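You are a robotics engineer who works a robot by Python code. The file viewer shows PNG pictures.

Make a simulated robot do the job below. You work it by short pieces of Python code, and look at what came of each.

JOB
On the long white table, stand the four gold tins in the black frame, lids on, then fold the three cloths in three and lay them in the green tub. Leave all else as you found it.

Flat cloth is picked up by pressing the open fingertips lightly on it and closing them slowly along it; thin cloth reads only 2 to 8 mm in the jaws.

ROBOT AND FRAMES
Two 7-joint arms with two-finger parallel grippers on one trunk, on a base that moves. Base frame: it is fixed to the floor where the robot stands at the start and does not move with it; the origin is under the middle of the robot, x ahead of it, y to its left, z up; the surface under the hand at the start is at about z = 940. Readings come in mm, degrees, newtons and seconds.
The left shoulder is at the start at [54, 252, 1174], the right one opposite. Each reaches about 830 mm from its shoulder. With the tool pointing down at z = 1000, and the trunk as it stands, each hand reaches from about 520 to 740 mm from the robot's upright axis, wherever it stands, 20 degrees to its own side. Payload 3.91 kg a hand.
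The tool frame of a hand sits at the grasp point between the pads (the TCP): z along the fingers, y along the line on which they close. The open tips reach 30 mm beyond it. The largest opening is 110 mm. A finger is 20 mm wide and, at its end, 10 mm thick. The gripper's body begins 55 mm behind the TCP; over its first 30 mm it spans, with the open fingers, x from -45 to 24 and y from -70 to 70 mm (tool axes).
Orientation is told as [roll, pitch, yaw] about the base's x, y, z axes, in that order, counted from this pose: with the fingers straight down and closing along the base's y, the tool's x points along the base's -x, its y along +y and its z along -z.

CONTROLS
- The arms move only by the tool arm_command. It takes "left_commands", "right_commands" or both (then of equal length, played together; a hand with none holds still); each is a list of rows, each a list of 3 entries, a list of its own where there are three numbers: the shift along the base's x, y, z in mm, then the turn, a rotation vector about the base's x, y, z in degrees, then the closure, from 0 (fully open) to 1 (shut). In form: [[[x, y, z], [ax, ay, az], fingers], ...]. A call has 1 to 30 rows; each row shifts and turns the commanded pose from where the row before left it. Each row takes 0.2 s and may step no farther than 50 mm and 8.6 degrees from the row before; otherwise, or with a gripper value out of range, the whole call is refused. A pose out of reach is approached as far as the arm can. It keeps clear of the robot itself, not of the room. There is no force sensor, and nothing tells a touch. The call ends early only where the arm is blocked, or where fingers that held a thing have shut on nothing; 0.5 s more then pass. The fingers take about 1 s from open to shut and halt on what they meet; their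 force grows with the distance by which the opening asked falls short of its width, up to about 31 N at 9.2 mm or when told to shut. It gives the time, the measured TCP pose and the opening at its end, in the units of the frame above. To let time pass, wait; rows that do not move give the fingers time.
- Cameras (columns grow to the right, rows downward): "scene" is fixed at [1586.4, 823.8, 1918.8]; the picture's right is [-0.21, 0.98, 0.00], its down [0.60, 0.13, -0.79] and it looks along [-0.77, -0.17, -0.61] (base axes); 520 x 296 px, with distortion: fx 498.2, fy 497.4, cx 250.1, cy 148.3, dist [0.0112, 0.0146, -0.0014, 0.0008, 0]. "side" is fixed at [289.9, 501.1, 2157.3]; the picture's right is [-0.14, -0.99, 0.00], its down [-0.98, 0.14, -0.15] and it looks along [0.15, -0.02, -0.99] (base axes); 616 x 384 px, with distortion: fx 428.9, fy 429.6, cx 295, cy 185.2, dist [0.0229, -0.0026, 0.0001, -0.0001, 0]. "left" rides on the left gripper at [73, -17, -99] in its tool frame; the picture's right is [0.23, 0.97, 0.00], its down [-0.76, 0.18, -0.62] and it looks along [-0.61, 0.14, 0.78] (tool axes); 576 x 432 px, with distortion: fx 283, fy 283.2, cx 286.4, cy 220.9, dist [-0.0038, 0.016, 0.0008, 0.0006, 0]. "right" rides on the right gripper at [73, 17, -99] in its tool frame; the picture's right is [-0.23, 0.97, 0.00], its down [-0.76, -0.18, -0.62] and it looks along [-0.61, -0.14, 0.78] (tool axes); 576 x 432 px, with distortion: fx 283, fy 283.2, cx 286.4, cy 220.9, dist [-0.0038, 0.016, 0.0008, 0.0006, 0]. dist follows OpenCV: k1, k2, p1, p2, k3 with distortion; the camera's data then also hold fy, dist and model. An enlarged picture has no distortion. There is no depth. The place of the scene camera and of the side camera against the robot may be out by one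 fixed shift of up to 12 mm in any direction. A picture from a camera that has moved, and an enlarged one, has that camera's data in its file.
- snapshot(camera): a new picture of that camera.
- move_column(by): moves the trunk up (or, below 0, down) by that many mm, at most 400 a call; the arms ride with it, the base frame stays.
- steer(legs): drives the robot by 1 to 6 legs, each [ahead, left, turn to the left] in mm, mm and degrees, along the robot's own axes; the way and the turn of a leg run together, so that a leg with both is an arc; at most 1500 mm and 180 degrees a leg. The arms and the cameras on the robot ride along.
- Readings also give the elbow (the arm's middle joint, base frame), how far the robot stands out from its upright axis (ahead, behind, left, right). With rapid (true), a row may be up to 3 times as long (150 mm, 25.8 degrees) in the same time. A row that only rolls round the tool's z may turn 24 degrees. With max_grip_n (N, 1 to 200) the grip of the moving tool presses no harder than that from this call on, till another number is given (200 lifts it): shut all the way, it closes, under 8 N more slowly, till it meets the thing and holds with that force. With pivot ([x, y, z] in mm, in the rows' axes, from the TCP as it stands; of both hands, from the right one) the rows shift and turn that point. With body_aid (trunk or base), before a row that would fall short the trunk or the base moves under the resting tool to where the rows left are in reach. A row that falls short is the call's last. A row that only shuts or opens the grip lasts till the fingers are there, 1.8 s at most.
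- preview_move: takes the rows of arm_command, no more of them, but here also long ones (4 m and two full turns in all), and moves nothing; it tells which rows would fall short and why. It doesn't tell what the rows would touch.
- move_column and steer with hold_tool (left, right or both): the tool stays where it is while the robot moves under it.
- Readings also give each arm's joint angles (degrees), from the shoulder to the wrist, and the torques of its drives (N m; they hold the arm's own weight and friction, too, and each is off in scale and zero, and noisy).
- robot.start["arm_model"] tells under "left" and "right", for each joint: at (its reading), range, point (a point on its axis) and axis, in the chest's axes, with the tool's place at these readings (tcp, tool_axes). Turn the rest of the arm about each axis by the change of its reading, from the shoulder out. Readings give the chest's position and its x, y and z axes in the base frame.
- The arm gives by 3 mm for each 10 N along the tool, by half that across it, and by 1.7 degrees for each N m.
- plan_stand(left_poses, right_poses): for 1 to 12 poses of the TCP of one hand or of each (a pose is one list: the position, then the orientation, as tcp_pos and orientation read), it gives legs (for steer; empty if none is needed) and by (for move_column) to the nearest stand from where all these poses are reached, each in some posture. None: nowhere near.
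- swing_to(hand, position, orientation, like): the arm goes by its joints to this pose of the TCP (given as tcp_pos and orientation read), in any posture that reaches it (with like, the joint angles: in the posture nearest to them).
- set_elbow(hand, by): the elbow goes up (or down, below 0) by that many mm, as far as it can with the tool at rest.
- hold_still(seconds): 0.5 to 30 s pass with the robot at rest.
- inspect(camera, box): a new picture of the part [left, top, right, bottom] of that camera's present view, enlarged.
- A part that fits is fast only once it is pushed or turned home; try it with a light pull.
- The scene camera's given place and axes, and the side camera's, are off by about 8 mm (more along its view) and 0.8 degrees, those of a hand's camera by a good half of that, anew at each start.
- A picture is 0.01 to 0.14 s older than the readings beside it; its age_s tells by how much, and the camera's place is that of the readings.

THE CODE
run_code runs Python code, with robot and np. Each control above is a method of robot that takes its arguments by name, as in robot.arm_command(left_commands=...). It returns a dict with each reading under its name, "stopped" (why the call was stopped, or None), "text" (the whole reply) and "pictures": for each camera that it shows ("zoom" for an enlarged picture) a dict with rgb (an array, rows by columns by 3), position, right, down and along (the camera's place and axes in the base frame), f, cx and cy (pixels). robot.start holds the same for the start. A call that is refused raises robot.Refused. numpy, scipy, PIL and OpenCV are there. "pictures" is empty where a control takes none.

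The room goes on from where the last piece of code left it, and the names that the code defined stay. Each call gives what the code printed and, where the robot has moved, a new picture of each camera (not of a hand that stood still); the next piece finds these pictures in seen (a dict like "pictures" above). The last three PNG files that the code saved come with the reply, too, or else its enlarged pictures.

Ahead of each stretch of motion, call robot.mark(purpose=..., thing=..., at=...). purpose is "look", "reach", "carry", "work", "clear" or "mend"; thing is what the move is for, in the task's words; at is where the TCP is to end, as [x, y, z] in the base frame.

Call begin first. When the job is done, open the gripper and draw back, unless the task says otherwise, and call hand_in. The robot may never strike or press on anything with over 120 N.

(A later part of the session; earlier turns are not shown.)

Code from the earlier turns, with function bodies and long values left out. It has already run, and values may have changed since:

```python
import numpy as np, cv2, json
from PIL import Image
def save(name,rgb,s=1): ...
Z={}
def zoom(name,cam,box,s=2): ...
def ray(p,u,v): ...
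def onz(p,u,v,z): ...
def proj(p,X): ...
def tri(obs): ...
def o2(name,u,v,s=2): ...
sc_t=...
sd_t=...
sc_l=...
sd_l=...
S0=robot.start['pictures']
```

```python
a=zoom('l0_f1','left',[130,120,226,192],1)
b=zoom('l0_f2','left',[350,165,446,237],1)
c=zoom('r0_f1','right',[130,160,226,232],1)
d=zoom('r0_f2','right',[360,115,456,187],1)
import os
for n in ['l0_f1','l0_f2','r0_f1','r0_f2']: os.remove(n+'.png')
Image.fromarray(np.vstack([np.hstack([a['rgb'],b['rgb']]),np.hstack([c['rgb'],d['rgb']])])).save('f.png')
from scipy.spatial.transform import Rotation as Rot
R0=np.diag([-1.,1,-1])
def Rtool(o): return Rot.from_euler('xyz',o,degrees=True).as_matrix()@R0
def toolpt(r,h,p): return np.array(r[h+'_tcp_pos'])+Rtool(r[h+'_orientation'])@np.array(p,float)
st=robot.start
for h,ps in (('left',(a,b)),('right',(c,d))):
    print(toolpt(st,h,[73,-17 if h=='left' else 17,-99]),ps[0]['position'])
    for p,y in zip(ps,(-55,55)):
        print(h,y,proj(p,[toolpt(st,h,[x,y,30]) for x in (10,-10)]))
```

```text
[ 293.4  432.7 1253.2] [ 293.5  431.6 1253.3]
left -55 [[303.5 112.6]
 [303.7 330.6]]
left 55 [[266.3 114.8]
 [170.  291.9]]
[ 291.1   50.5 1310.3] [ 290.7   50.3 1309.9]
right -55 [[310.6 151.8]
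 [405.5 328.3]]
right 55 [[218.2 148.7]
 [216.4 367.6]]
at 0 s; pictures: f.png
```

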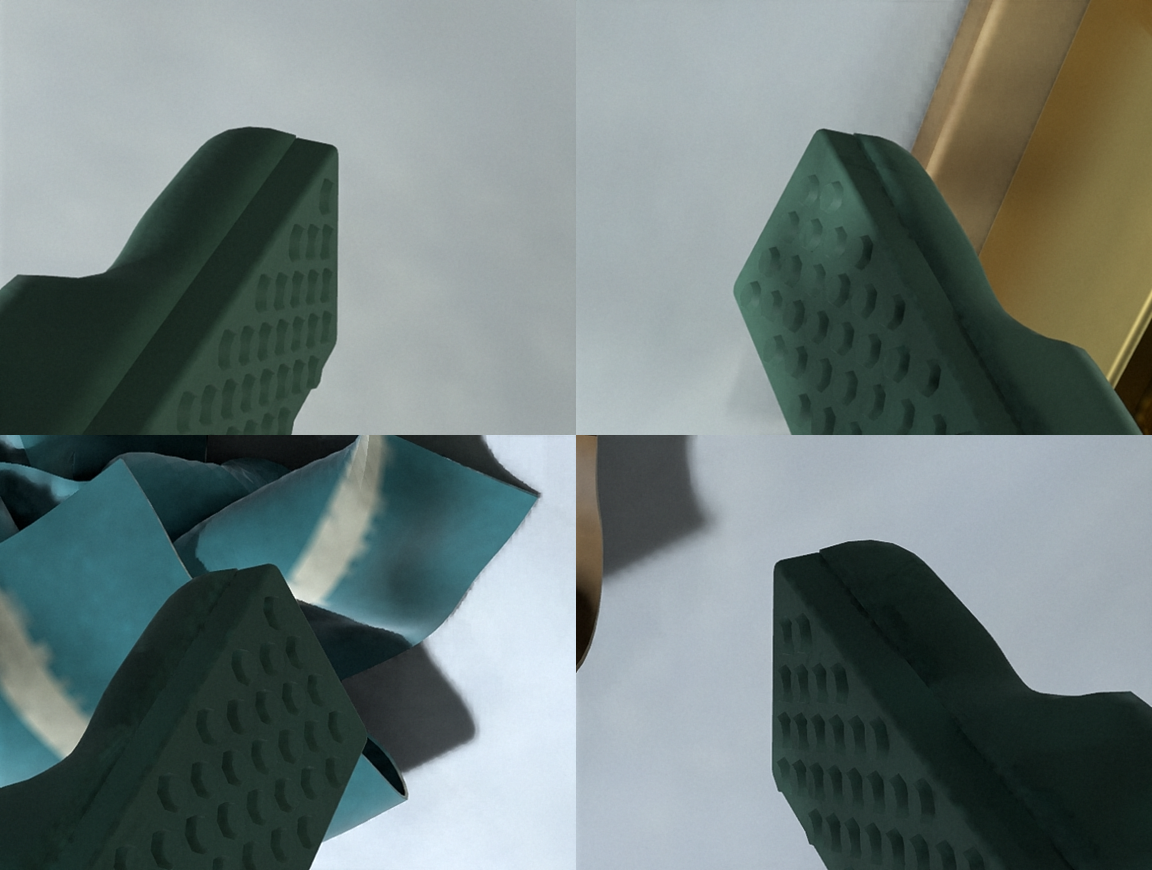

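```python
from scipy.optimize import least_squares
CAMS=['scene','side','left','right']
CORR={c:np.zeros(6) for c in CAMS}
def camof(p):
    if np.linalg.norm(np.array(p['position'])-S0['scene']['position'])<1: return 'scene'
    if np.linalg.norm(np.array(p['position'])-S0['side']['position'])<1: return 'side'
    return p['cam']
def fix(p,c=None):
    c=CORR[camof(p)] if c is None else c
    R=np.stack([p['right'],p['down'],p['along']],1)
    U,_,Vt=np.linalg.svd(R);R=U@Vt
    R2=R@Rot.from_rotvec(c[:3],degrees=True).as_matrix()
    q=dict(p);q['position']=np.array(p['position'])+R@c[3:];q['right'],q['down'],q['along']=R2.T
    return q
for n in Z:
    if n.startswith('l0'):Z[n]['cam']='left'
    if n.startswith('r0'):Z[n]['cam']='right'
def zoom(name,cam,box,s=2,sv=True):
    r=robot.inspect(camera=cam,box=[int(round(b)) for b in box])
    p=r['pictures']['zoom']; p['cam']=cam; Z[name]=p
    if sv: save(name+'.png',p['rgb'],s)
    return p
def mount(h):
    s=1 if h=='left' else -1
    al=np.array([-73,17*s,94.]);al/=np.linalg.norm(al)
    rt=np.array([17*s,73,0.]);rt/=np.linalg.norm(rt)
    return np.array([73,-17*s,-99.]),np.stack([rt,np.cross(al,rt),al],1)
def tool_from_pic(p):
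    t,M=mount(p['cam']);R=np.stack([p['right'],p['down'],p['along']],1)@M.T
    return np.array(p['position'])-R@t,R
OBS={} # id -> list of (p,u,v,sigma_px)
KN=[]  # (p,u,v,X,sigma_mm)
def add(i,name,u,v,s=2,sig=1.0): OBS.setdefault(i,[]).append(o2(name,u,v,s)+(sig,))
for k,(a_,b_) in enumerate(zip(sc_t,sd_t)):
    for j in range(4): add(f't{k}{j}','sc_tins',*a_[j]);add(f't{k}{j}','sd_tins',*b_[j])
for k,(a_,b_) in enumerate(zip(sc_l,sd_l)):
    for j in range(4):
        if a_[j]: add(f'l{k}{j}','sc_tins',*a_[j]);add(f'l{k}{j}','sd_tins',*b_[j])
for k,(s,d) in enumerate(zip([(181,117),(382,132),(586,140),(790,147)],[(885,451),(722,489),(558,539),(393,590)])):
    add(f'k{k}','sc_tins',*s);add(f'k{k}','sd_tins',*d)
for k,(s,d) in enumerate(zip([(73,81),(869,109),(971,551),(57,516)],[(1016,546),(361,751),(229,213),(866,27)])):
    add(f'b{k}','sc_tins',*s);add(f'b{k}','sd_tins',*d)
# frame outer top corners
for k,(s,d) in enumerate(zip([(55,172),(861,184),(955,411),(88,397)],[(1092,398),(184,697),(97,369),(993,76)])):
    add(f'f{k}','sc_frame',*s);add(f'f{k}','sd_frame',*d)
add('t00','l0_tins2',613,214);add('t01','l0_tins2',843,225);add('t02','l0_tins2',623,561);add('t10','l0_tins2',980,235);add('t13','l0_tins2',741,569);add('t12','l0_tins2',917,576);add('t23','l0_tins2',1035,582)
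add('l03','l0_tins',417,803);add('l02','l0_tins',742,824);add('l13','l0_tins',841,858);add('k0','l0_tins',826,478)
# tub rim corners
for k,(s,d) in enumerate(zip([(181,518),(596,460),(637,594),(170,666)],[(987,287),(357,672),(177,395),(800,22)])):
    add(f'tub{k}','sc_all',*s,s=2.5,sig=2);add(f'tub{k}','sd_tub',*d,sig=2)
# cloth corners
add('c0','sd_rf',387,602);add('c0','r0_cl',595,141)
add('c1','sd_rf',461,102);add('c1','r0_cl',603,530)
add('c2','sd_rf',131,529);add('c2','r0_cl',821,192)
def kn(name,u,v,X,sig,s=2): KN.append(o2(name,u,v,s)+(np.array(X,float),sig))
kn('sc_lf',676,521,toolpt(st,'left',[-9,60,30]),2.5);kn('sc_lf',321,477,toolpt(st,'left',[-9,-60,30]),2.5)
kn('sc_rf',703,488,toolpt(st,'right',[-9,60,30]),2.5);kn('sc_rf',372,448,toolpt(st,'right',[-9,-60,30]),2.5)
kn('sd_rf',222,412,toolpt(st,'right',[0,64,30]),2.5)
for n,y,uv in [('l0_f1',-55,[(338,146),(337,342)]),('l0_f2',55,[(243,128),(157,291)]),('r0_f1',-55,[(276,129),(368,302)]),('r0_f2',55,[(198,127),(196,340)])]:
    t,R=tool_from_pic(Z[n])
    for x,(u,v) in zip((9,-9),uv): kn(n,u,v,t+R@np.array([x,y,30]),0.5,s=1)
def perp(q,u,v,X):
    o,d=ray(q,u,v);e=X-o;e=e-d*(e@d)
    a=np.cross(q['down'],d);a/=np.linalg.norm(a);b=np.cross(d,a)
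    return np.array([e@a,e@b])
FLAT=[]  # groups of ids at the same height
def ba(verbose=True):
    ids=[i for i in OBS if len(OBS[i])>1]
    def res(x,out=None):
        C={c:x[6*i:6*i+6] for i,c in enumerate(CAMS)};cache={}
        def F(p):
            if id(p) not in cache: cache[id(p)]=fix(p,C[camof(p)])
            return cache[id(p)]
        r=[];P={}
        for i in ids:
            ob=[(F(p),u,v) for p,u,v,s in OBS[i]]
            X=tri(ob)[0];P[i]=X
            for (q,u,v),o in zip(ob,OBS[i]): r+=list(perp(q,u,v,X)/(o[3]*0.7))
        for p,u,v,X,s in KN: r+=list(perp(F(p),u,v,X)/s)
        for g in FLAT:
            zs=np.array([P[i][2] for i in g if i in P]); r+=list((zs-zs.mean())/1.0)
        for c in CAMS:
            k=1 if c in('scene','side') else .55
            r+=list(C[c][:3]/(0.5*k))+list(C[c][3:]/(np.array([6,6,9])*(k if k==1 else .45)))
        if out is not None: out.update(P)
        return np.array(r)
    s=least_squares(res,np.concatenate([CORR[c] for c in CAMS]),loss='soft_l1',f_scale=2,diff_step=None,x_scale=np.tile([.1,.1,.1,1,1,1],4))
    for i,c in enumerate(CAMS): CORR[c]=s.x[6*i:6*i+6]
    P={};r=res(s.x,P)
    if verbose:
        for c in CAMS: print(c,np.round(CORR[c],2).tolist())
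        print('rms',r.std(),'known',[np.linalg.norm(perp(fix(p),u,v,X)).round(1) for p,u,v,X,s in KN])
    return P
FLAT=[[f't{k}{j}' for k in range(4) for j in range(4)],[f'l{k}{j}' for k in range(4) for j in range(4)],[f'f{k}' for k in range(4)],[f'tub{k}' for k in range(4)]]
P=ba()
for i in P: print(i,P[i],tri([(fix(p),u,v) for p,u,v,s in OBS[i]])[1])
```

```text
scene [0.19, 0.87, -0.2, -12.38, 1.44, -13.91]
side [-0.11, 0.44, -0.14, 1.48, 2.2, -8.17]
left [0.29, -0.12, 0.07, -1.37, 0.27, -6.33]
right [-0.36, 0.2, -0.11, 1.39, 0.17, 2.36]
rms 0.6204452018975127 known [np.float64(1.5), np.float64(2.6), np.float64(3.5), np.float64(3.2), np.float64(2.5), np.float64(0.3), np.float64(0.5), np.float64(0.7), np.float64(0.3), np.float64(0.5), np.float64(0.5), np.float64(0.3), np.float64(0.7)]
t00 [ 399.   637.  1009.3] [0.5, 1.2, 1.1]
t01 [ 390.5  690.3 1009.4] [0.7, 0.5, 0.8]
t02 [ 499.6  707.2 1009.9] [0.7, 0.8, 0.5]
t03 [ 507.6  654.3 1008.8] [0.2, 0.2]
t10 [ 385.9  721.6 1009.5] [0.1, 0.5, 0.5]
t11 [ 377.1  774.6 1009.6] [0.5, 0.5]
t12 [ 486.7  792.4 1009.6] [1.2, 0.8, 0.7]
t13 [ 494.1  739.6 1010. ] [0.6, 0.3, 0.7]
t20 [ 372.3  807.  1009.5] [0.1, 0.1]
t21 [ 363.7  859.7 1009.8] [0.2, 0.2]
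t22 [ 473.   877.1 1009.6] [0.1, 0.1]
t23 [ 480.9  824.6 1009.3] [0.9, 0.4, 0.6]
t30 [ 358.7  891.1 1009.9] [0.0, 0.0]
t31 [ 350.6  943.6 1011. ] [0.3, 0.3]
t32 [ 459.8  961.6 1009.7] [0.3, 0.3]
t33 [ 467.9  909.1 1009.9] [0.3, 0.3]
l00 [248.  609.4 964.4] [0.7, 0.7]
l01 [239.3 671.6 966.4] [0.1, 0.1]
l02 [359.3 691.2 965.7] [0.4, 0.5, 0.5]
l03 [368.7 628.9 964.8] [0.5, 1.1, 0.9]
l10 [241.4 694.  965.5] [0.1, 0.1]
l11 [232.1 756.6 966.5] [0.5, 0.5]
l13 [360.5 713.2 965.7] [0.6, 0.4, 0.2]
l20 [228.3 778.6 965.3] [0.1, 0.1]
l21 [218.6 841.  966.6] [0.3, 0.3]
l23 [346.8 797.7 963.7] [0.1, 0.1]
l30 [215.  862.8 966.1] [0.7, 0.7]
l31 [205.5 925.5 966.5] [0.3, 0.3]
l33 [333.9 881.1 965.5] [0.3, 0.3]
k0 [304.1 650.7 981.2] [0.6, 1.1, 0.7]
k1 [297.4 734.8 982.3] [0.4, 0.4]
k2 [284.2 819.  982.3] [0.5, 0.5]
k3 [270.6 903.1 982.5] [0.6, 0.6]
b0 [247.5 594.2 952. ] [0.1, 0.1]
b1 [192.2 937.7 951.9] [0.6, 0.6]
b2 [476.1 981.7 953.4] [0.4, 0.4]
b3 [529.1 639.4 951.2] [0.4, 0.4]
f0 [573.8 807.4 961.3] [0.2, 0.2]
f1 [ 510.4 1133.8  962.3] [0.0, 0.0]
f2 [ 632.8 1157.9  962.5] [0.1, 0.1]
f3 [697.  831.5 962.8] [0.2, 0.2]
tub0 [ 785.9  185.1 1010.8] [0.6, 0.6]
tub1 [ 604.7  583.2 1009.9] [1.4, 1.4]
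tub2 [ 785.   666.2 1007.8] [0.6, 0.6]
tub3 [ 966.2  268.8 1013.4] [0.8, 0.8]
c0 [321.2 -39.8 932.6] [0.4, 0.4]
c1 [469.  -95.3 928.5] [0.2, 0.2]
c2 [353.1  35.5 941.9] [0.2, 0.2]
at 0 s; pictures: none, as the robot has not moved
```

```python
def Zf(name,u,v,z,s=2):
    p,u,v=o2(name,u,v,s); return onz(fix(p),u,v,z)
def T(*obs): return tri([(fix(o2(*o)[0]),)+o2(*o)[1:] for o in obs])
# divider tops (near end, far end), side & scene
sd_div=[((1083,391),(984,92)),((898,447),(811,147)),((843,466),(753,167)),((668,524),(582,223)),((611,544),(524,242)),((433,602),(349,298)),((376,622),(292,318)),((196,680),(117,376))]
sc_div=[(71,180),(228,181),(279,182),(435,184),(487,185),(643,188),(694,189),(851,192)]
for (n,f),s in zip(sd_div,sc_div):
    print(T(('sd_frame',*n),('sc_frame',*s)),Zf('sd_frame',*n,959),Zf('sd_frame',*f,959))
poses=[[304,651,1000,0,0,9.5],[271,903,1000,0,0,9.5],[449,672,1010,0,0,9.5],[409,926,1010,0,0,9.5],[629,853,1000,0,0,11],[580,1104,1000,0,0,11],[580,1104,1090,0,0,11]]
r=robot.plan_stand(left_poses=poses);print(r['text'])
r=robot.plan_stand(left_poses=poses[2:]);print(r['text'])
r=robot.plan_stand(left_poses=poses[5:]);print(r['text'])
```

```text
(array([576.8, 812.5, 960.3]), [1.7, 1.7]) [577.3 811.1 959. ] [692.7 836.1 959. ]
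(array([565.2, 877.4, 962.5]), [0.1, 0.1]) [566.  878.5 959. ] [680.7 900.  959. ]
(array([561.1, 897.8, 962.2]), [0.4, 0.4]) [561.8 898.5 959. ] [676.1 921.4 959. ]
(array([548.7, 960.9, 962.5]), [0.3, 0.3]) [549.4 961.9 959. ] [663.8 984.1 959. ]
(array([544.3, 981.8, 962.1]), [0.5, 0.5]) [545.  982.5 959. ] [ 659.6 1005.3  959. ]
(array([ 532.2, 1045.2,  962.2]), [0.2, 0.2]) [ 532.9 1046.4  959. ] [ 647.5 1068.9  959. ]
(array([ 527.9, 1065.8,  961.8]), [0.2, 0.2]) [ 528.5 1066.9  959. ] [ 643.  1089.5  959. ]
(array([ 516. , 1129.4,  962. ]), [0.0, 0.0]) [ 516.5 1131.   959. ] [ 630.2 1152.7  959. ]
legs: None
by: None
legs: [[75.0, 525.0, 0.0]]
by: 0.0
legs: [[75.0, 600.0, 0.0]]
by: 0.0
at 0 s; pictures: scene, side
```

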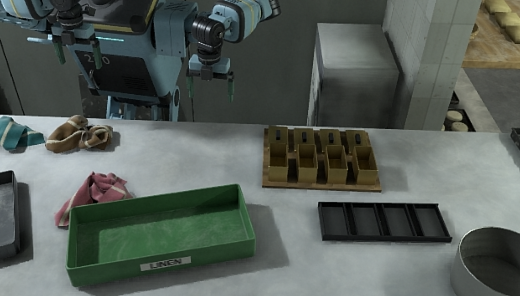

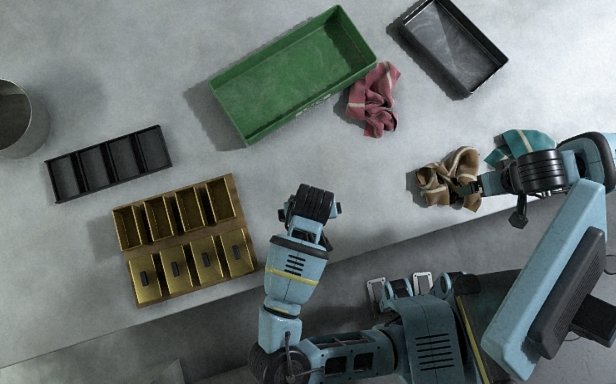

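```python
AM=robot.start['arm_model']
def fk_chest(h,q,full=False):
    m=AM[h];R=np.eye(3);t=np.zeros(3);pts=[];axs=[]
    for i in range(7):
        p=np.array(m['point'][i]);a=np.array(m['axis'][i]);a=a/np.linalg.norm(a)
        pts.append(R@p+t);axs.append(R@a)
        Ri=Rot.from_rotvec(a*np.radians(q[i]-m['at'][i])).as_matrix()
        t=t+R@(p-Ri@p);R=R@Ri
    X=R@np.array(m['tcp'])+t;Rt=R@np.array(m['tool_axes']).T
    return (X,Rt,np.array(pts),np.array(axs)) if full else (X,Rt)
def chest(r): return np.array(r['chest position']),np.array(r['chest axes']).T
def ik(h,pos,R,ch,q0,it=80):
    cp,cR=ch;Xt=cR.T@(np.array(pos)-cp);Rt=cR.T@R
    q=np.array(q0,float);rg=np.array(AM[h]['range'])
    for k in range(it):
        X,Rc,pts,axs=fk_chest(h,q,True)
        e=np.r_[Xt-X,200*Rot.from_matrix(Rt@Rc.T).as_rotvec()]
        if np.linalg.norm(e)<.3: break
        J=np.vstack([np.cross(axs,X-pts).T,200*axs.T])
        dq=np.degrees(J.T@np.linalg.solve(J@J.T+400*np.eye(6),e))
        dq*=min(1,12/np.abs(dq).max())
        q=np.clip(q+dq,rg[:,0]+2,rg[:,1]-2)
    return q,np.linalg.norm(e),cp+cR@pts[3]
cp,cR=chest(st)
for h in('left','right'):
    X,R=fk_chest(h,st[h+'_joint angles']);print(cp+cR@X,st[h+'_tcp_pos'])
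for x in (650,700,750,800,850,900,950):
    r=robot.plan_stand(left_poses=[[x,252,1000,0,0,0]]);print(x,r['legs'],r['by'])
for x in (700,750,800,850,900):
    r=robot.preview_move(left_commands=[[[x-367,252-450,1000-1155],[0,0,0],0]]);print(x,r['text'])
```

```text
[ 366.9  449.8 1155. ] [367.1, 449.9, 1154.7]
[ 363.4   33.  1210.9] [363.6, 33.0, 1211.0]
650 [[75.0, 75.0, 0.0]] -100.0
700 [[75.0, 75.0, 0.0], [0.0, 0.0, -15.0]] 0.0
750 [[75.0, 75.0, 0.0], [0.0, 0.0, -30.0]] 0.0
800 [[75.0, 75.0, 0.0], [0.0, 0.0, -60.0]] 0.0
850 [[75.0, 150.0, 0.0], [0.0, 0.0, -60.0]] 0.0
900 [[75.0, 150.0, 0.0], [0.0, 0.0, -60.0]] 0.0
950 None None
700 left hand would fall short: row 1 (row 1: joint 2 at its end (1 is at the shoulder); short by 86.0 mm and 0.0 degrees; the last pose is in reach with the trunk moved by -50.0 mm; with body_aid the robot looks for a place from which the rows are in reach)
750 left hand would fall short: row 1 (row 1: joint 2 at its end (1 is at the shoulder); short by 133.0 mm and 0.0 degrees; no clear posture reaches the last pose from here; it does with the base 100.0 mm ahead and 0.0 to the left; with body_aid the robot looks for a place from which the rows are in reach)
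800 left hand would fall short: row 1 (row 1: joint 2 at its end (1 is at the shoulder); short by 183.0 mm and 0.0 degrees; no clear posture reaches the last pose from here; it does with the base 200.0 mm ahead and 0.0 to the left; with body_aid the robot looks for a place from which the rows are in reach)
850 left hand would fall short: row 1 (row 1: joint 2 at its end (1 is at the shoulder); short by 232.0 mm and 0.0 degrees; no clear posture reaches the last pose from here; it does with the base 200.0 mm ahead and 0.0 to the left; with body_aid the robot looks for a place from which the rows are in reach)
900 left hand would fall short: row 1 (row 1: joint 2 at its end (1 is at the shoulder); short by 282.0 mm and 0.0 degrees; no clear posture reaches the last pose from here; it does with the base 300.0 mm ahead and 0.0 to the left; with body_aid the robot looks for a place from which the rows are in reach)
at 0 s; pictures: scene, side
```

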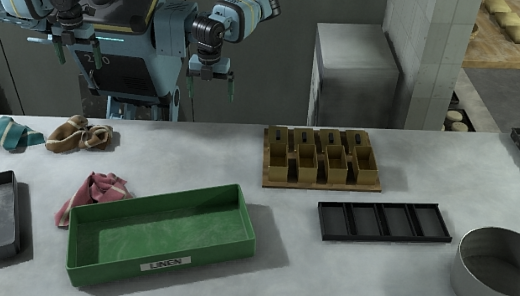

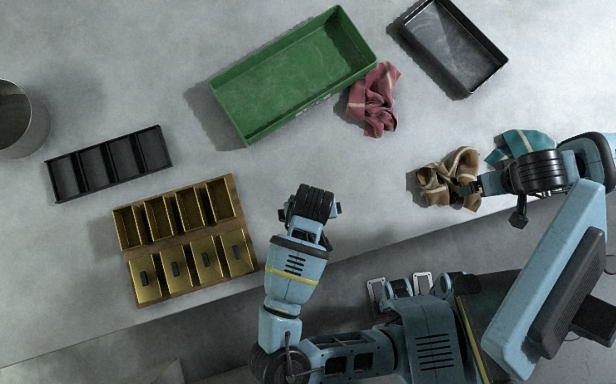

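```python
def stand_of(legs):
    x=y=h=0
    for a,l,t in legs:
        c,s=np.cos(np.radians(h)),np.sin(np.radians(h));x+=a*c-l*s;y+=a*s+l*c;h+=t
    return x,y,h
TH=np.radians(9.7);U=np.array([np.cos(TH),np.sin(TH),0]);V=np.array([-np.sin(TH),np.cos(TH),0])
import time
t0=time.time()
for p in [[580,1104,1000],[500,1300,1000],[400,1400,1000],[400,1550,1000],[300,1700,1000],[700,900,1000],[750,800,1000],[750,600,1000],[800,400,1000],[850,0,1000],[900,-200,1000]]:
    r=robot.plan_stand(left_poses=[p+[0,0,10]])
    if r['legs'] is None: print(p,None);continue
    x,y,h=stand_of(r['legs']);print(p,r['legs'],r['by'],'u,v',round(x*U[0]+y*U[1]),round(x*V[0]+y*V[1]))
for p in [[580,1104,1000],[620,900,1000]]:
    r=robot.plan_stand(right_poses=[p+[0,0,10]]);print(p,r['legs'],r['by'])
for pit in (-20,-30):
    ps=[q[:3]+[0,pit if i>1 else 0,q[5]] for i,q in enumerate(poses)]
    r=robot.plan_stand(left_poses=ps[2:]);print(pit,r['legs'],r['by'])
    ps=[q[:3]+[0,pit,q[5]] for i,q in enumerate(poses)]
    r=robot.plan_stand(left_poses=ps);print(pit,'all',r['legs'],r['by'])
print(time.time()-t0)
```

```text
[580, 1104, 1000] [[75.0, 600.0, 0.0]] 0.0 u,v 175 579
[500, 1300, 1000] [[75.0, 600.0, 0.0]] 0.0 u,v 175 579
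[400, 1400, 1000] None
[400, 1550, 1000] None
[300, 1700, 1000] None
[700, 900, 1000] [[75.0, 450.0, 0.0], [0.0, 0.0, -15.0]] 0.0 u,v 150 431
[750, 800, 1000] [[75.0, 450.0, 0.0], [0.0, 0.0, -15.0]] 0.0 u,v 150 431
[750, 600, 1000] [[75.0, 300.0, 0.0], [0.0, 0.0, -30.0]] 0.0 u,v 124 283
[800, 400, 1000] [[75.0, 150.0, 0.0], [0.0, 0.0, -60.0]] 0.0 u,v 99 135
[850, 0, 1000] [[75.0, 75.0, 0.0], [0.0, 0.0, -60.0]] 0.0 u,v 87 61
[900, -200, 1000] [[150.0, -450.0, 0.0], [0.0, 0.0, -60.0]] 0.0 u,v 72 -469
[580, 1104, 1000] None None
[620, 900, 1000] [[0.0, 525.0, 0.0], [0.0, 0.0, 90.0]] 0.0
-20 [[75.0, 525.0, 0.0]] 0.0
-20 all None None
-30 [[0.0, 525.0, 0.0], [0.0, 0.0, -15.0]] -100.0
-30 all None None
3.4124202728271484
at 0 s; pictures: scene, side
```

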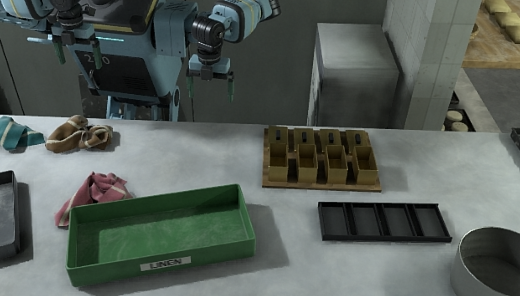

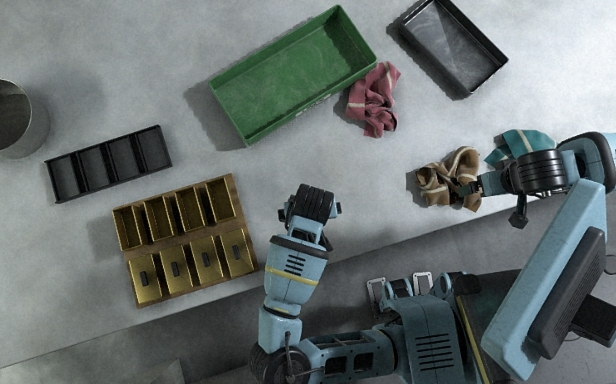

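```python
LID=[[304,651],[297,735],[284,819],[271,903]];TIN=[[449,672],[436,757],[422,842],[409,926]];POC=[[629,856],[612,941],[596,1025],[580,1109]]
def ps(lp):
    r=robot.plan_stand(left_poses=lp);return r['legs'],r['by']
for k in range(4):
  for pit in (15,0,-15):
    print(k,pit,ps([LID[k]+[1005,0,pit,9.5],POC[k]+[1065,0,pit,11]]))
pit=[15,10,0,0]
print(ps([LID[k]+[1005,0,pit[k],9.5] for k in range(4)]+[POC[k]+[1065,0,pit[k],11] for k in range(4)]))
pit=[15,10,0,-15]
print(ps([LID[k]+[1005,0,pit[k],9.5] for k in range(4)]+[POC[k]+[1065,0,pit[k],11] for k in range(4)]))
pit=[25,15,0,0]
print(ps([LID[k]+[1005,0,pit[k],9.5] for k in range(4)]+[POC[k]+[1065,0,pit[k],11] for k in range(4)]))
print(Rtool([0,-15,0])[:,2]*100)
```

```text
0 15 ([[75.0, 600.0, 0.0]], 0.0)
0 0 ([[0.0, 525.0, 0.0]], 0.0)
0 -15 ([[75.0, 150.0, 0.0], [0.0, 0.0, -30.0]], 0.0)
1 15 ([[75.0, 600.0, 0.0], [0.0, 0.0, 15.0]], 0.0)
1 0 ([[75.0, 600.0, 0.0], [0.0, 0.0, 15.0]], 0.0)
1 -15 ([[75.0, 225.0, 0.0], [0.0, 0.0, -15.0]], 0.0)
2 15 (None, None)
2 0 (None, None)
2 -15 ([[75.0, 300.0, 0.0], [0.0, 0.0, -15.0]], 0.0)
3 15 (None, None)
3 0 (None, None)
3 -15 ([[75.0, 375.0, 0.0], [0.0, 0.0, -15.0]], 0.0)
(None, None)
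(None, None)
(None, None)
[ 25.9   0.  -96.6]
at 0 s; pictures: scene, side
```

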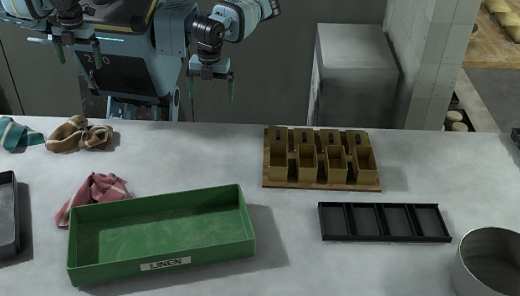

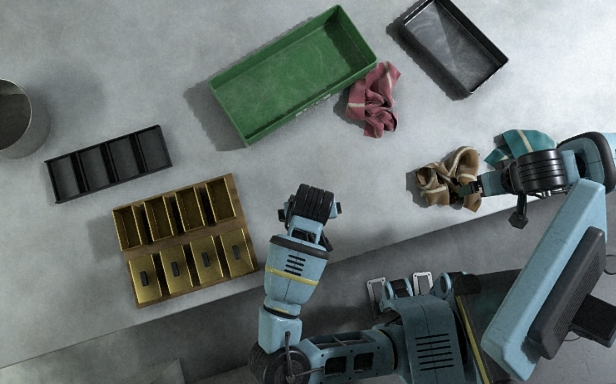

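```python
def chest_at(x,y,h,r=st):
    cp,cR=chest(r);bx,by,bh=r['robot x, y, heading']
    Rz=Rot.from_euler('z',h-bh,degrees=True).as_matrix()
    return Rz@(cp-np.array([bx,by,0]))+np.array([x,y,0]),Rz@cR
def wdist(ch,pos,o,h='left'):
    sh=ch[0]+ch[1]@np.array([20,252 if h=='left' else -252,0]);w=np.array(pos)-190*Rtool(o)[:,2]
    return np.linalg.norm(w-sh)
for b in [(75,375,-15),(75,450,-15),(50,450,0),(75,450,0),(60,420,-10),(0,525,0),(40,500,0)]:
    ch=chest_at(*b);print(b)
    for pit in (0,-15,-25):
        print('  ',pit,[round(wdist(ch,LID[k]+[1000],[0,pit,9.5])) for k in range(4)],[round(wdist(ch,TIN[k]+[1000],[0,pit,9.5])) for k in range(4)],[round(wdist(ch,POC[k]+[1060],[0,pit,11])) for k in range(4)])
# min/max shoulder-wrist distance
for e in (2,20,40,120,130,144):
    q=np.array(AM['left']['at']);q[3]=e;X,R,pts,ax=fk_chest('left',q,True);print(e,np.linalg.norm(pts[5]-pts[1]))
```

```text
(75, 375, -15)
   0 [120, 168, 234, 310] [264, 286, 330, 388] [508, 542, 587, 640]
   -15 [73, 135, 212, 293] [215, 242, 292, 356] [462, 499, 547, 604]
   -25 [46, 121, 203, 287] [184, 214, 270, 338] [431, 471, 522, 581]
(75, 450, -15)
   0 [113, 118, 168, 238] [255, 254, 281, 328] [475, 499, 536, 583]
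   -15 [71, 73, 139, 219] [206, 205, 237, 292] [427, 453, 493, 544]
   -25 [50, 49, 128, 212] [176, 175, 211, 271] [395, 423, 466, 520]
(50, 450, 0)
   0 [204, 194, 213, 261] [344, 334, 345, 377] [550, 564, 591, 629]
   -15 [160, 144, 169, 226] [296, 285, 298, 334] [501, 516, 546, 587]
   -25 [134, 113, 143, 207] [266, 254, 268, 307] [468, 485, 517, 559]
(75, 450, 0)
   0 [180, 169, 193, 246] [319, 310, 323, 357] [526, 542, 571, 611]
   -15 [137, 120, 151, 214] [271, 260, 276, 315] [477, 494, 526, 569]
   -25 [113, 88, 127, 198] [242, 229, 246, 290] [445, 463, 497, 542]
(60, 420, -10)
   0 [145, 158, 204, 270] [290, 294, 321, 367] [515, 539, 575, 621]
   -15 [97, 113, 171, 246] [241, 246, 277, 329] [467, 493, 533, 582]
   -25 [68, 87, 155, 234] [210, 215, 251, 307] [435, 463, 505, 557]
(0, 525, 0)
   0 [278, 244, 232, 249] [406, 380, 371, 383] [583, 584, 599, 625]
   -15 [239, 198, 182, 204] [362, 332, 322, 335] [533, 535, 551, 579]
   -25 [218, 170, 151, 176] [334, 302, 291, 305] [501, 503, 519, 549]
(40, 500, 0)
   0 [231, 201, 200, 232] [361, 340, 338, 358] [548, 554, 574, 606]
   -15 [192, 154, 151, 191] [316, 291, 289, 312] [498, 505, 527, 561]
   -25 [171, 125, 121, 168] [288, 260, 258, 283] [466, 473, 497, 533]
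2 640.9573375194058
20 640.7177182188946
40 621.991092517997
120 372.6183302319752
130 325.676963537379
144 255.9878388938382
at 0 s; pictures: none, as the robot has not moved
```

```python
zoom('sc_base','scene',[60,55,220,135])
zoom('sd_base','side',[290,240,520,384])
zoom('sc_cab','scene',[280,10,480,135])
```

```text
at 0 s; pictures: sc_base.png, sd_base.png, sc_cab.png
```

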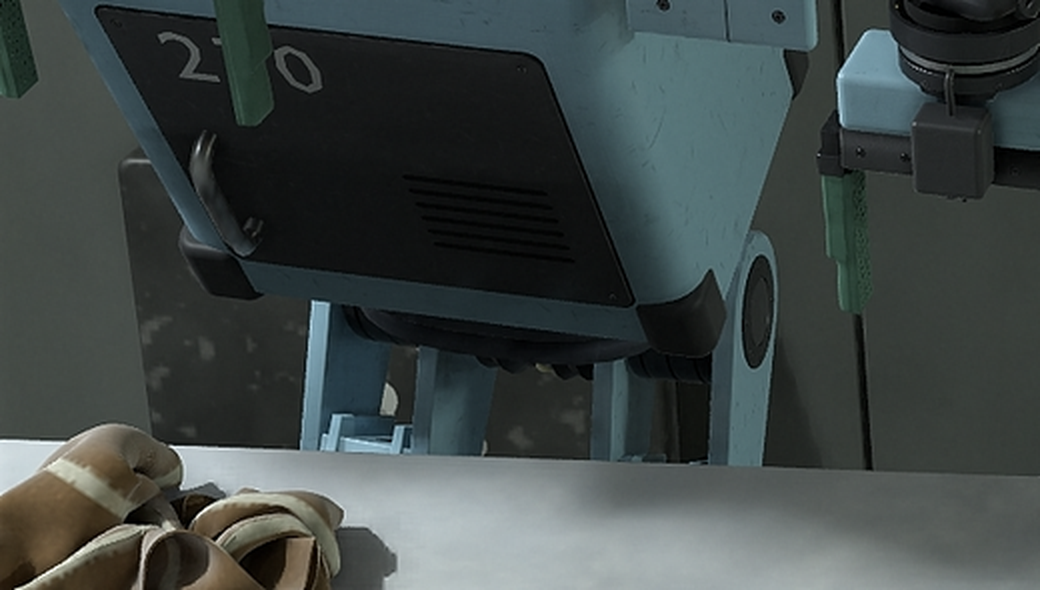

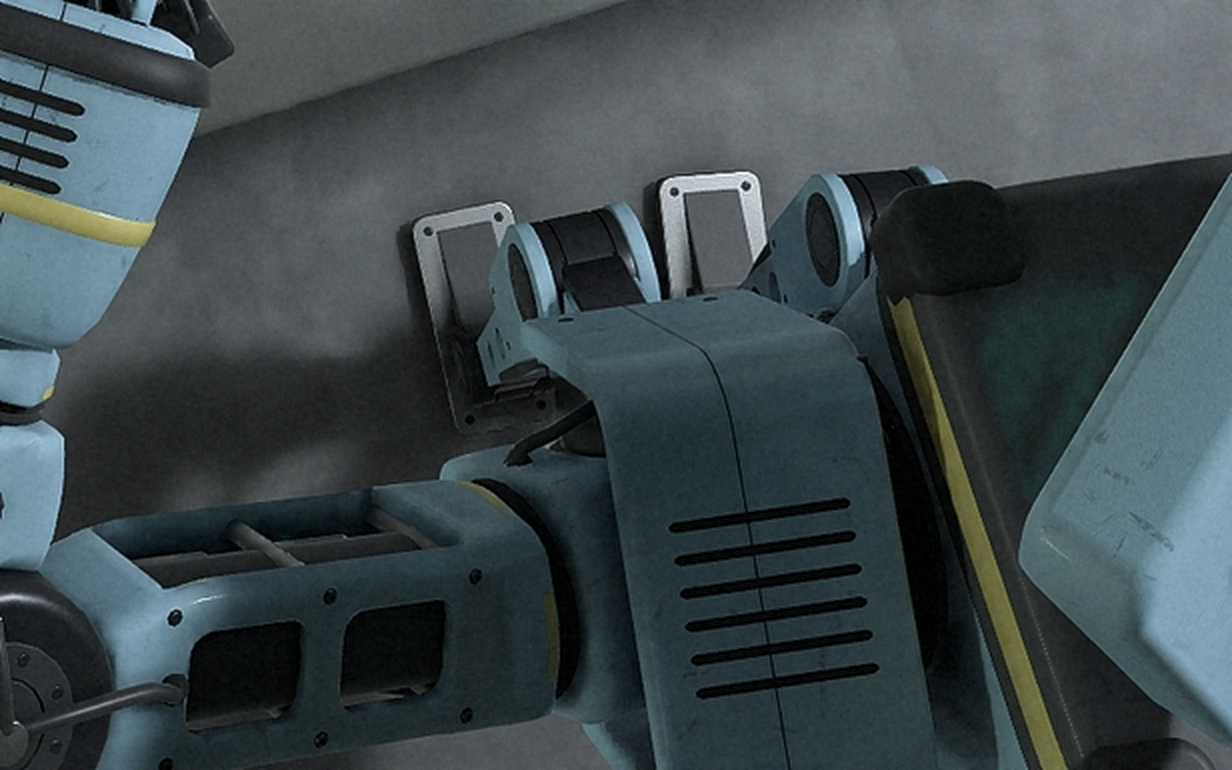

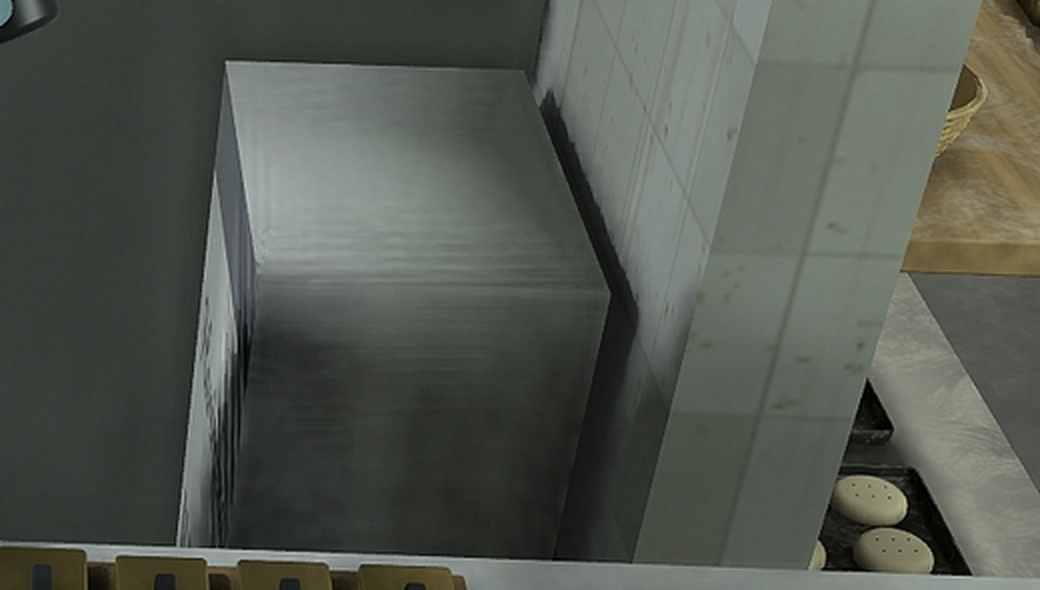

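```python
robot.mark(purpose='reach',thing='gold tins',at=[382,975,1155])
r=robot.steer(legs=[[18,520,0]])
print(r['text'])
last=r
```

```text
clock: 5.2
left_tcp_pos: [385.0, 967.5, 1154.9]
left_orientation: [0.1, -0.4, 0.0]
left_finger_gap: 109.9
left_joint angles: [25.6, 113.8, 11.2, 112.3, 117.0, -92.7, 24.9]
left_joint torques: [4.81, 13.11, 8.17, -3.98, 0.07, 0.07, 0.08]
left_elbow: [95.0, 1071.9, 1315.0]
right_tcp_pos: [381.6, 551.2, 1210.7]
right_orientation: [-0.3, 0.4, 0.0]
right_finger_gap: 109.9
right_joint angles: [143.1, 7.9, -83.2, 94.3, -58.8, 98.0, -89.7]
right_joint torques: [14.24, 2.85, 7.74, -3.3, 0.04, -0.09, 0.07]
right_elbow: [359.0, 250.0, 1345.1]
trunk travel left (down, up): [-434.0, 80.0]
robot x, y, heading: [14.7, 516.0, 0.1]
stands out: [430.0, 280.0, 630.0, 320.0]
chest position: [53.6, 517.8, 1181.7]
chest axes: [[0.9209, 0.0001, -0.3898], [0.0, 1.0, 0.0004], [0.3898, -0.0004, 0.9209]]
at 5 s; pictures: scene, right, left, side
```

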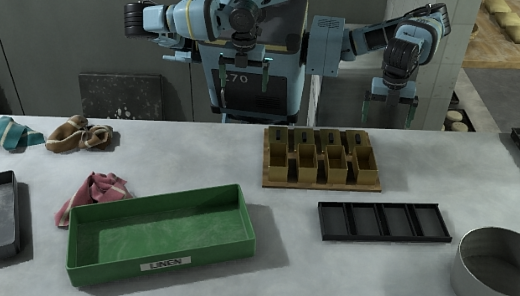

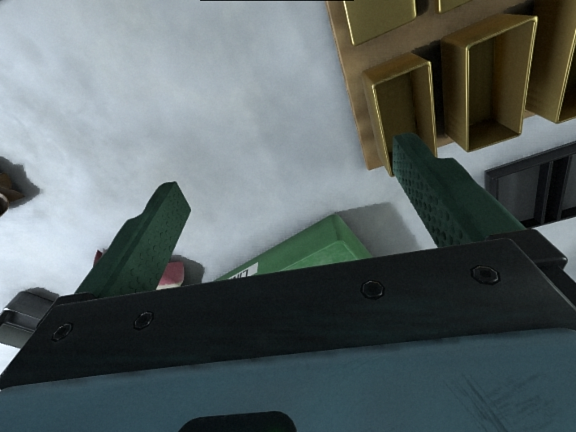

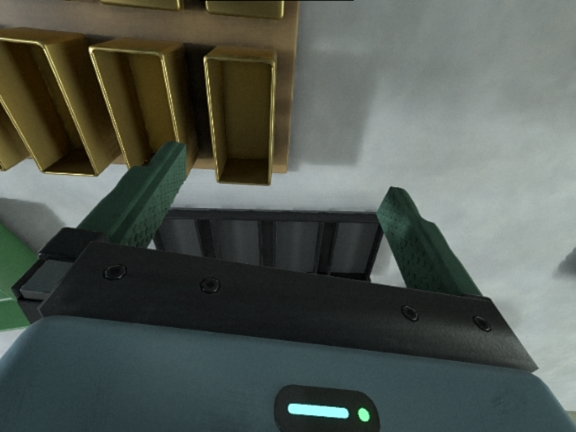

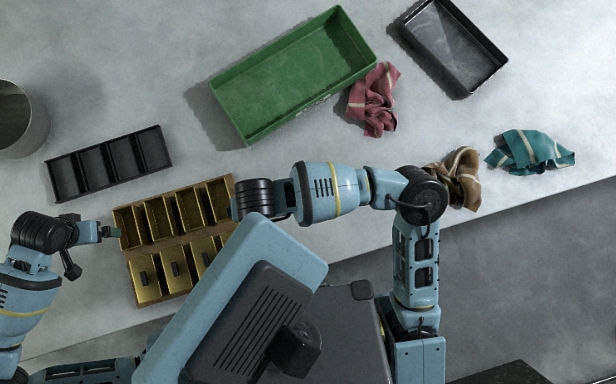

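```python
def overlay(name,P,s=2,col=(255,0,0)):
    p=Z[name];im=cv2.resize(p['rgb'],None,fx=s,fy=s,interpolation=cv2.INTER_CUBIC)
    q=fix(p);out={}
    for i,X in P.items():
        if (X-q['position'])@q['along']<10: continue
        u,v=(proj(q,X)[0]+.5)*s-.5
        if 0<=u<im.shape[1] and 0<=v<im.shape[0]:
            cv2.circle(im,(int(round(u)),int(round(v))),2,col,-1);cv2.putText(im,i,(int(u)+6,int(v)-6),0,.45,col,1);out[i]=(round(u),round(v))
    Image.fromarray(im).save(name+'.png');print(name,out)
zoom('l1a','left',[0,0,310,232],sv=False);overlay('l1a',P)
zoom('r1a','right',[320,0,576,200],sv=False);overlay('r1a',P)
zoom('l1b','left',[140,150,400,300],sv=False);overlay('l1b',P)
```

```text
l1a {'t02': (4, 629), 't11': (146, 160), 't12': (344, 650), 't13': (133, 636), 't20': (315, 175), 't21': (584, 194), 't22': (672, 669), 't23': (470, 655), 't30': (742, 207), 't31': (1001, 229), 't32': (991, 688), 't33': (794, 676), 'l23': (361, 2), 'l33': (748, 36), 'b2': (1052, 652), 'f0': (509, 804)}
r1a {'t00': (272, 378), 't01': (525, 277), 't02': (555, 713), 't03': (348, 775), 't10': (685, 215), 't11': (981, 95), 't12': (920, 598), 't13': (689, 670), 't23': (1072, 547), 'l02': (464, 87), 'l03': (188, 205), 'l13': (566, 67), 'b3': (249, 751), 'f0': (796, 784)}
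l1b {'t22': (187, 232), 't32': (564, 255), 't33': (331, 241), 'b2': (636, 212), 'f1': (1100, 423), 'f2': (1013, 689), 'f3': (95, 670)}
at 5 s; pictures: l1a.png, r1a.png, l1b.png
```

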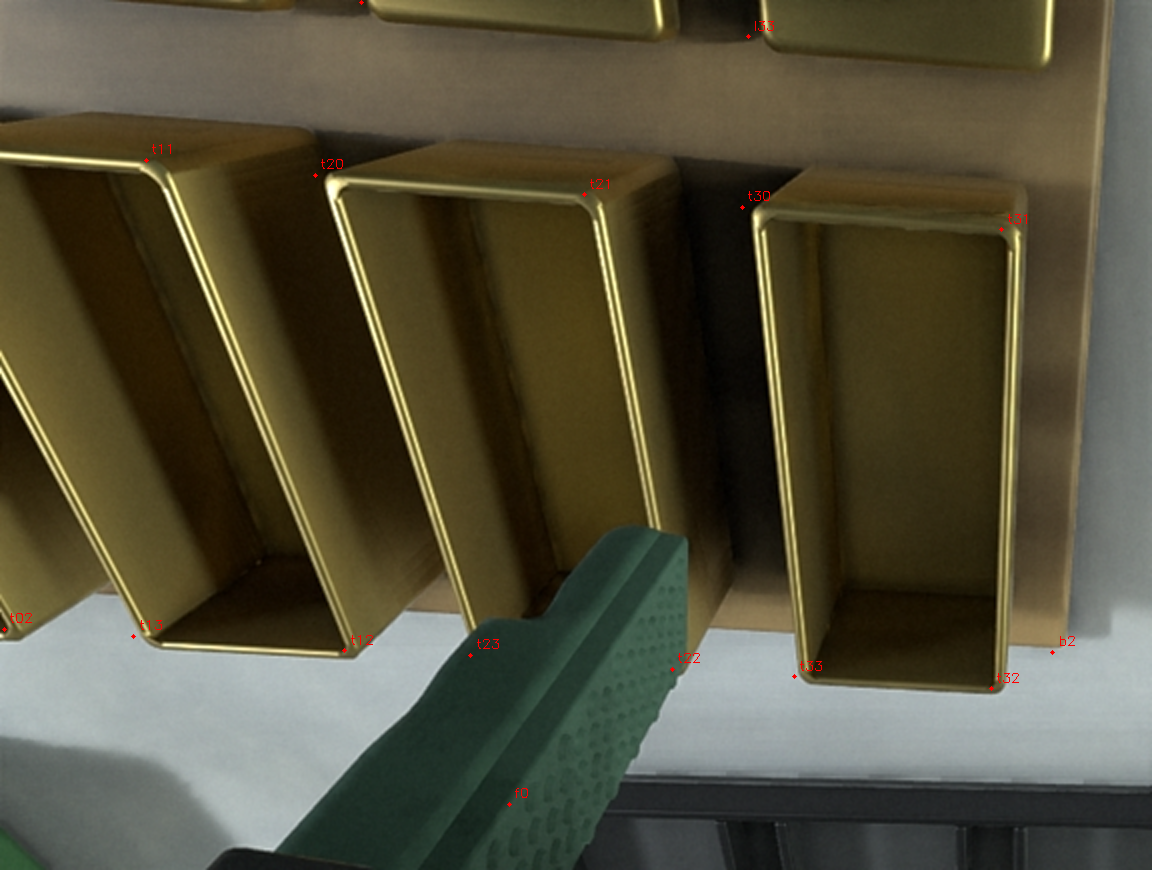

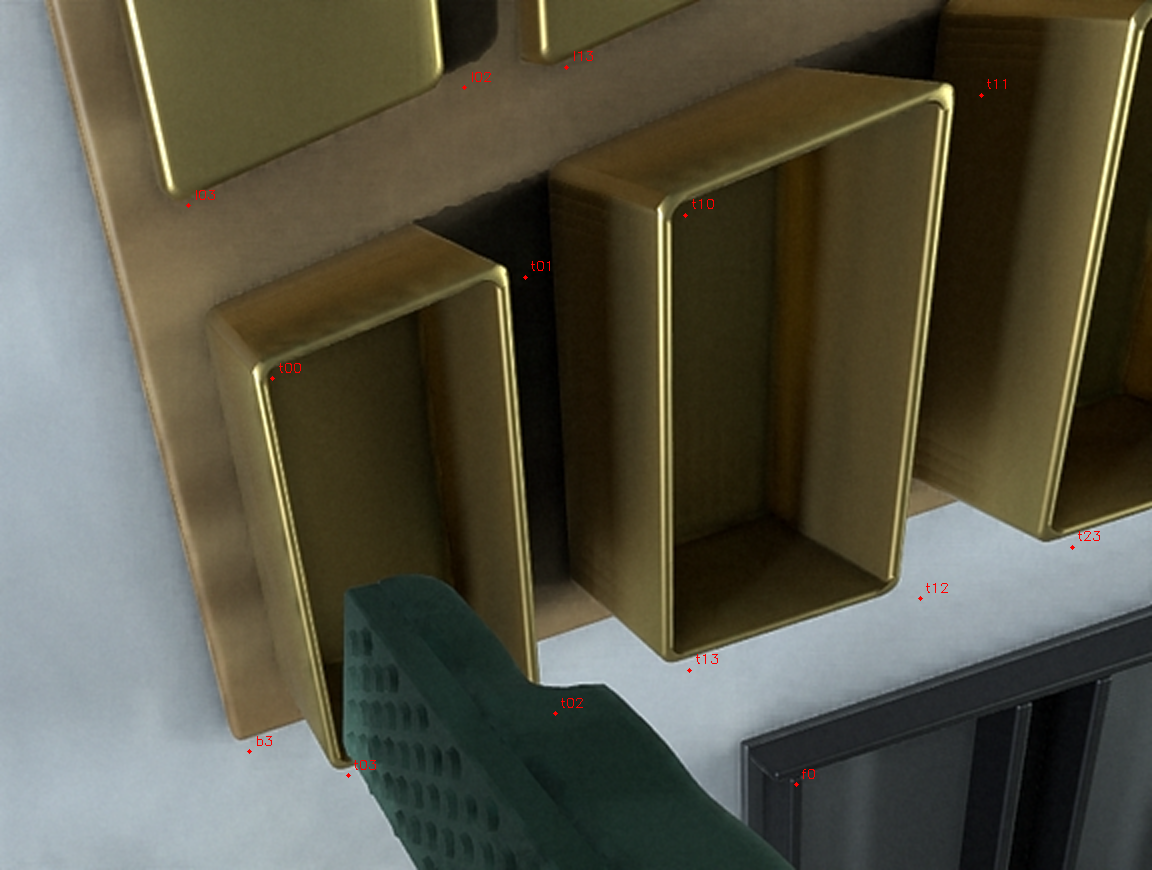

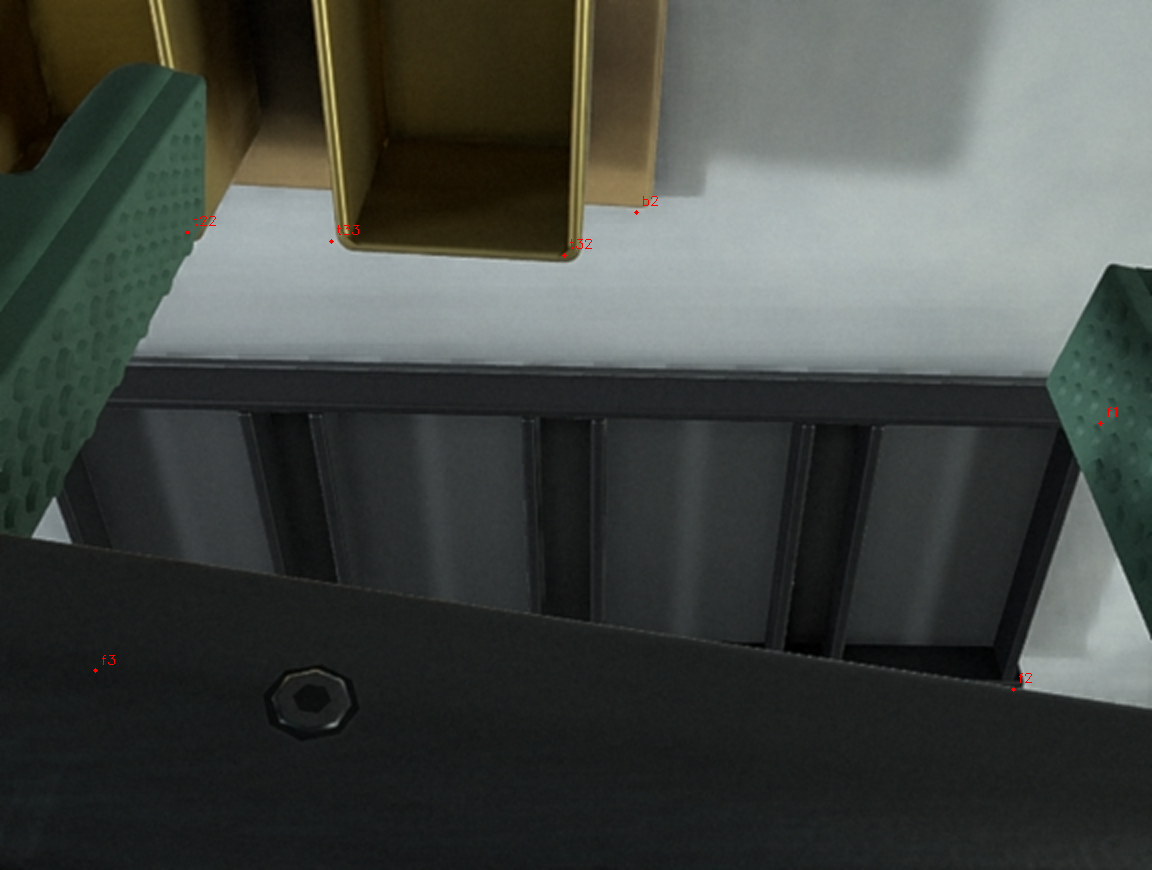

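```python
def fbox(cam,X,w):
    u,v=proj(fix(S0[cam]),X)[0];H,W=S0[cam]['rgb'].shape[:2];h=w*H/W
    u=np.clip(u,w/2,W-w/2);v=np.clip(v,h/2,H-h/2)
    return [u-w/2,v-h/2,u+w/2,v+h/2]
r1=last
zoom('sc_lf1','scene',fbox('scene',toolpt(r1,'left',[0,0,0]),87),sv=False)
overlay('sc_lf1',{'a':toolpt(r1,'left',[-9,60,30]),'b':toolpt(r1,'left',[-9,-60,30])})
zoom('sc_rf1','scene',fbox('scene',toolpt(r1,'right',[0,0,0]),87),sv=False)
overlay('sc_rf1',{'a':toolpt(r1,'right',[-9,60,30]),'b':toolpt(r1,'right',[-9,-60,30])})
zoom('sd_lf1','side',fbox('side',toolpt(r1,'left',[0,0,0]),103),sv=False)
overlay('sd_lf1',{'a':toolpt(r1,'left',[0,-64,30])})
```

```text
sc_lf1 {'a': (762, 453), 'b': (249, 391)}
sc_rf1 {'a': (754, 451), 'b': (268, 391)}
sd_lf1 {'a': (1012, 345)}
at 5 s; pictures: sc_lf1.png, sc_rf1.png, sd_lf1.png
```

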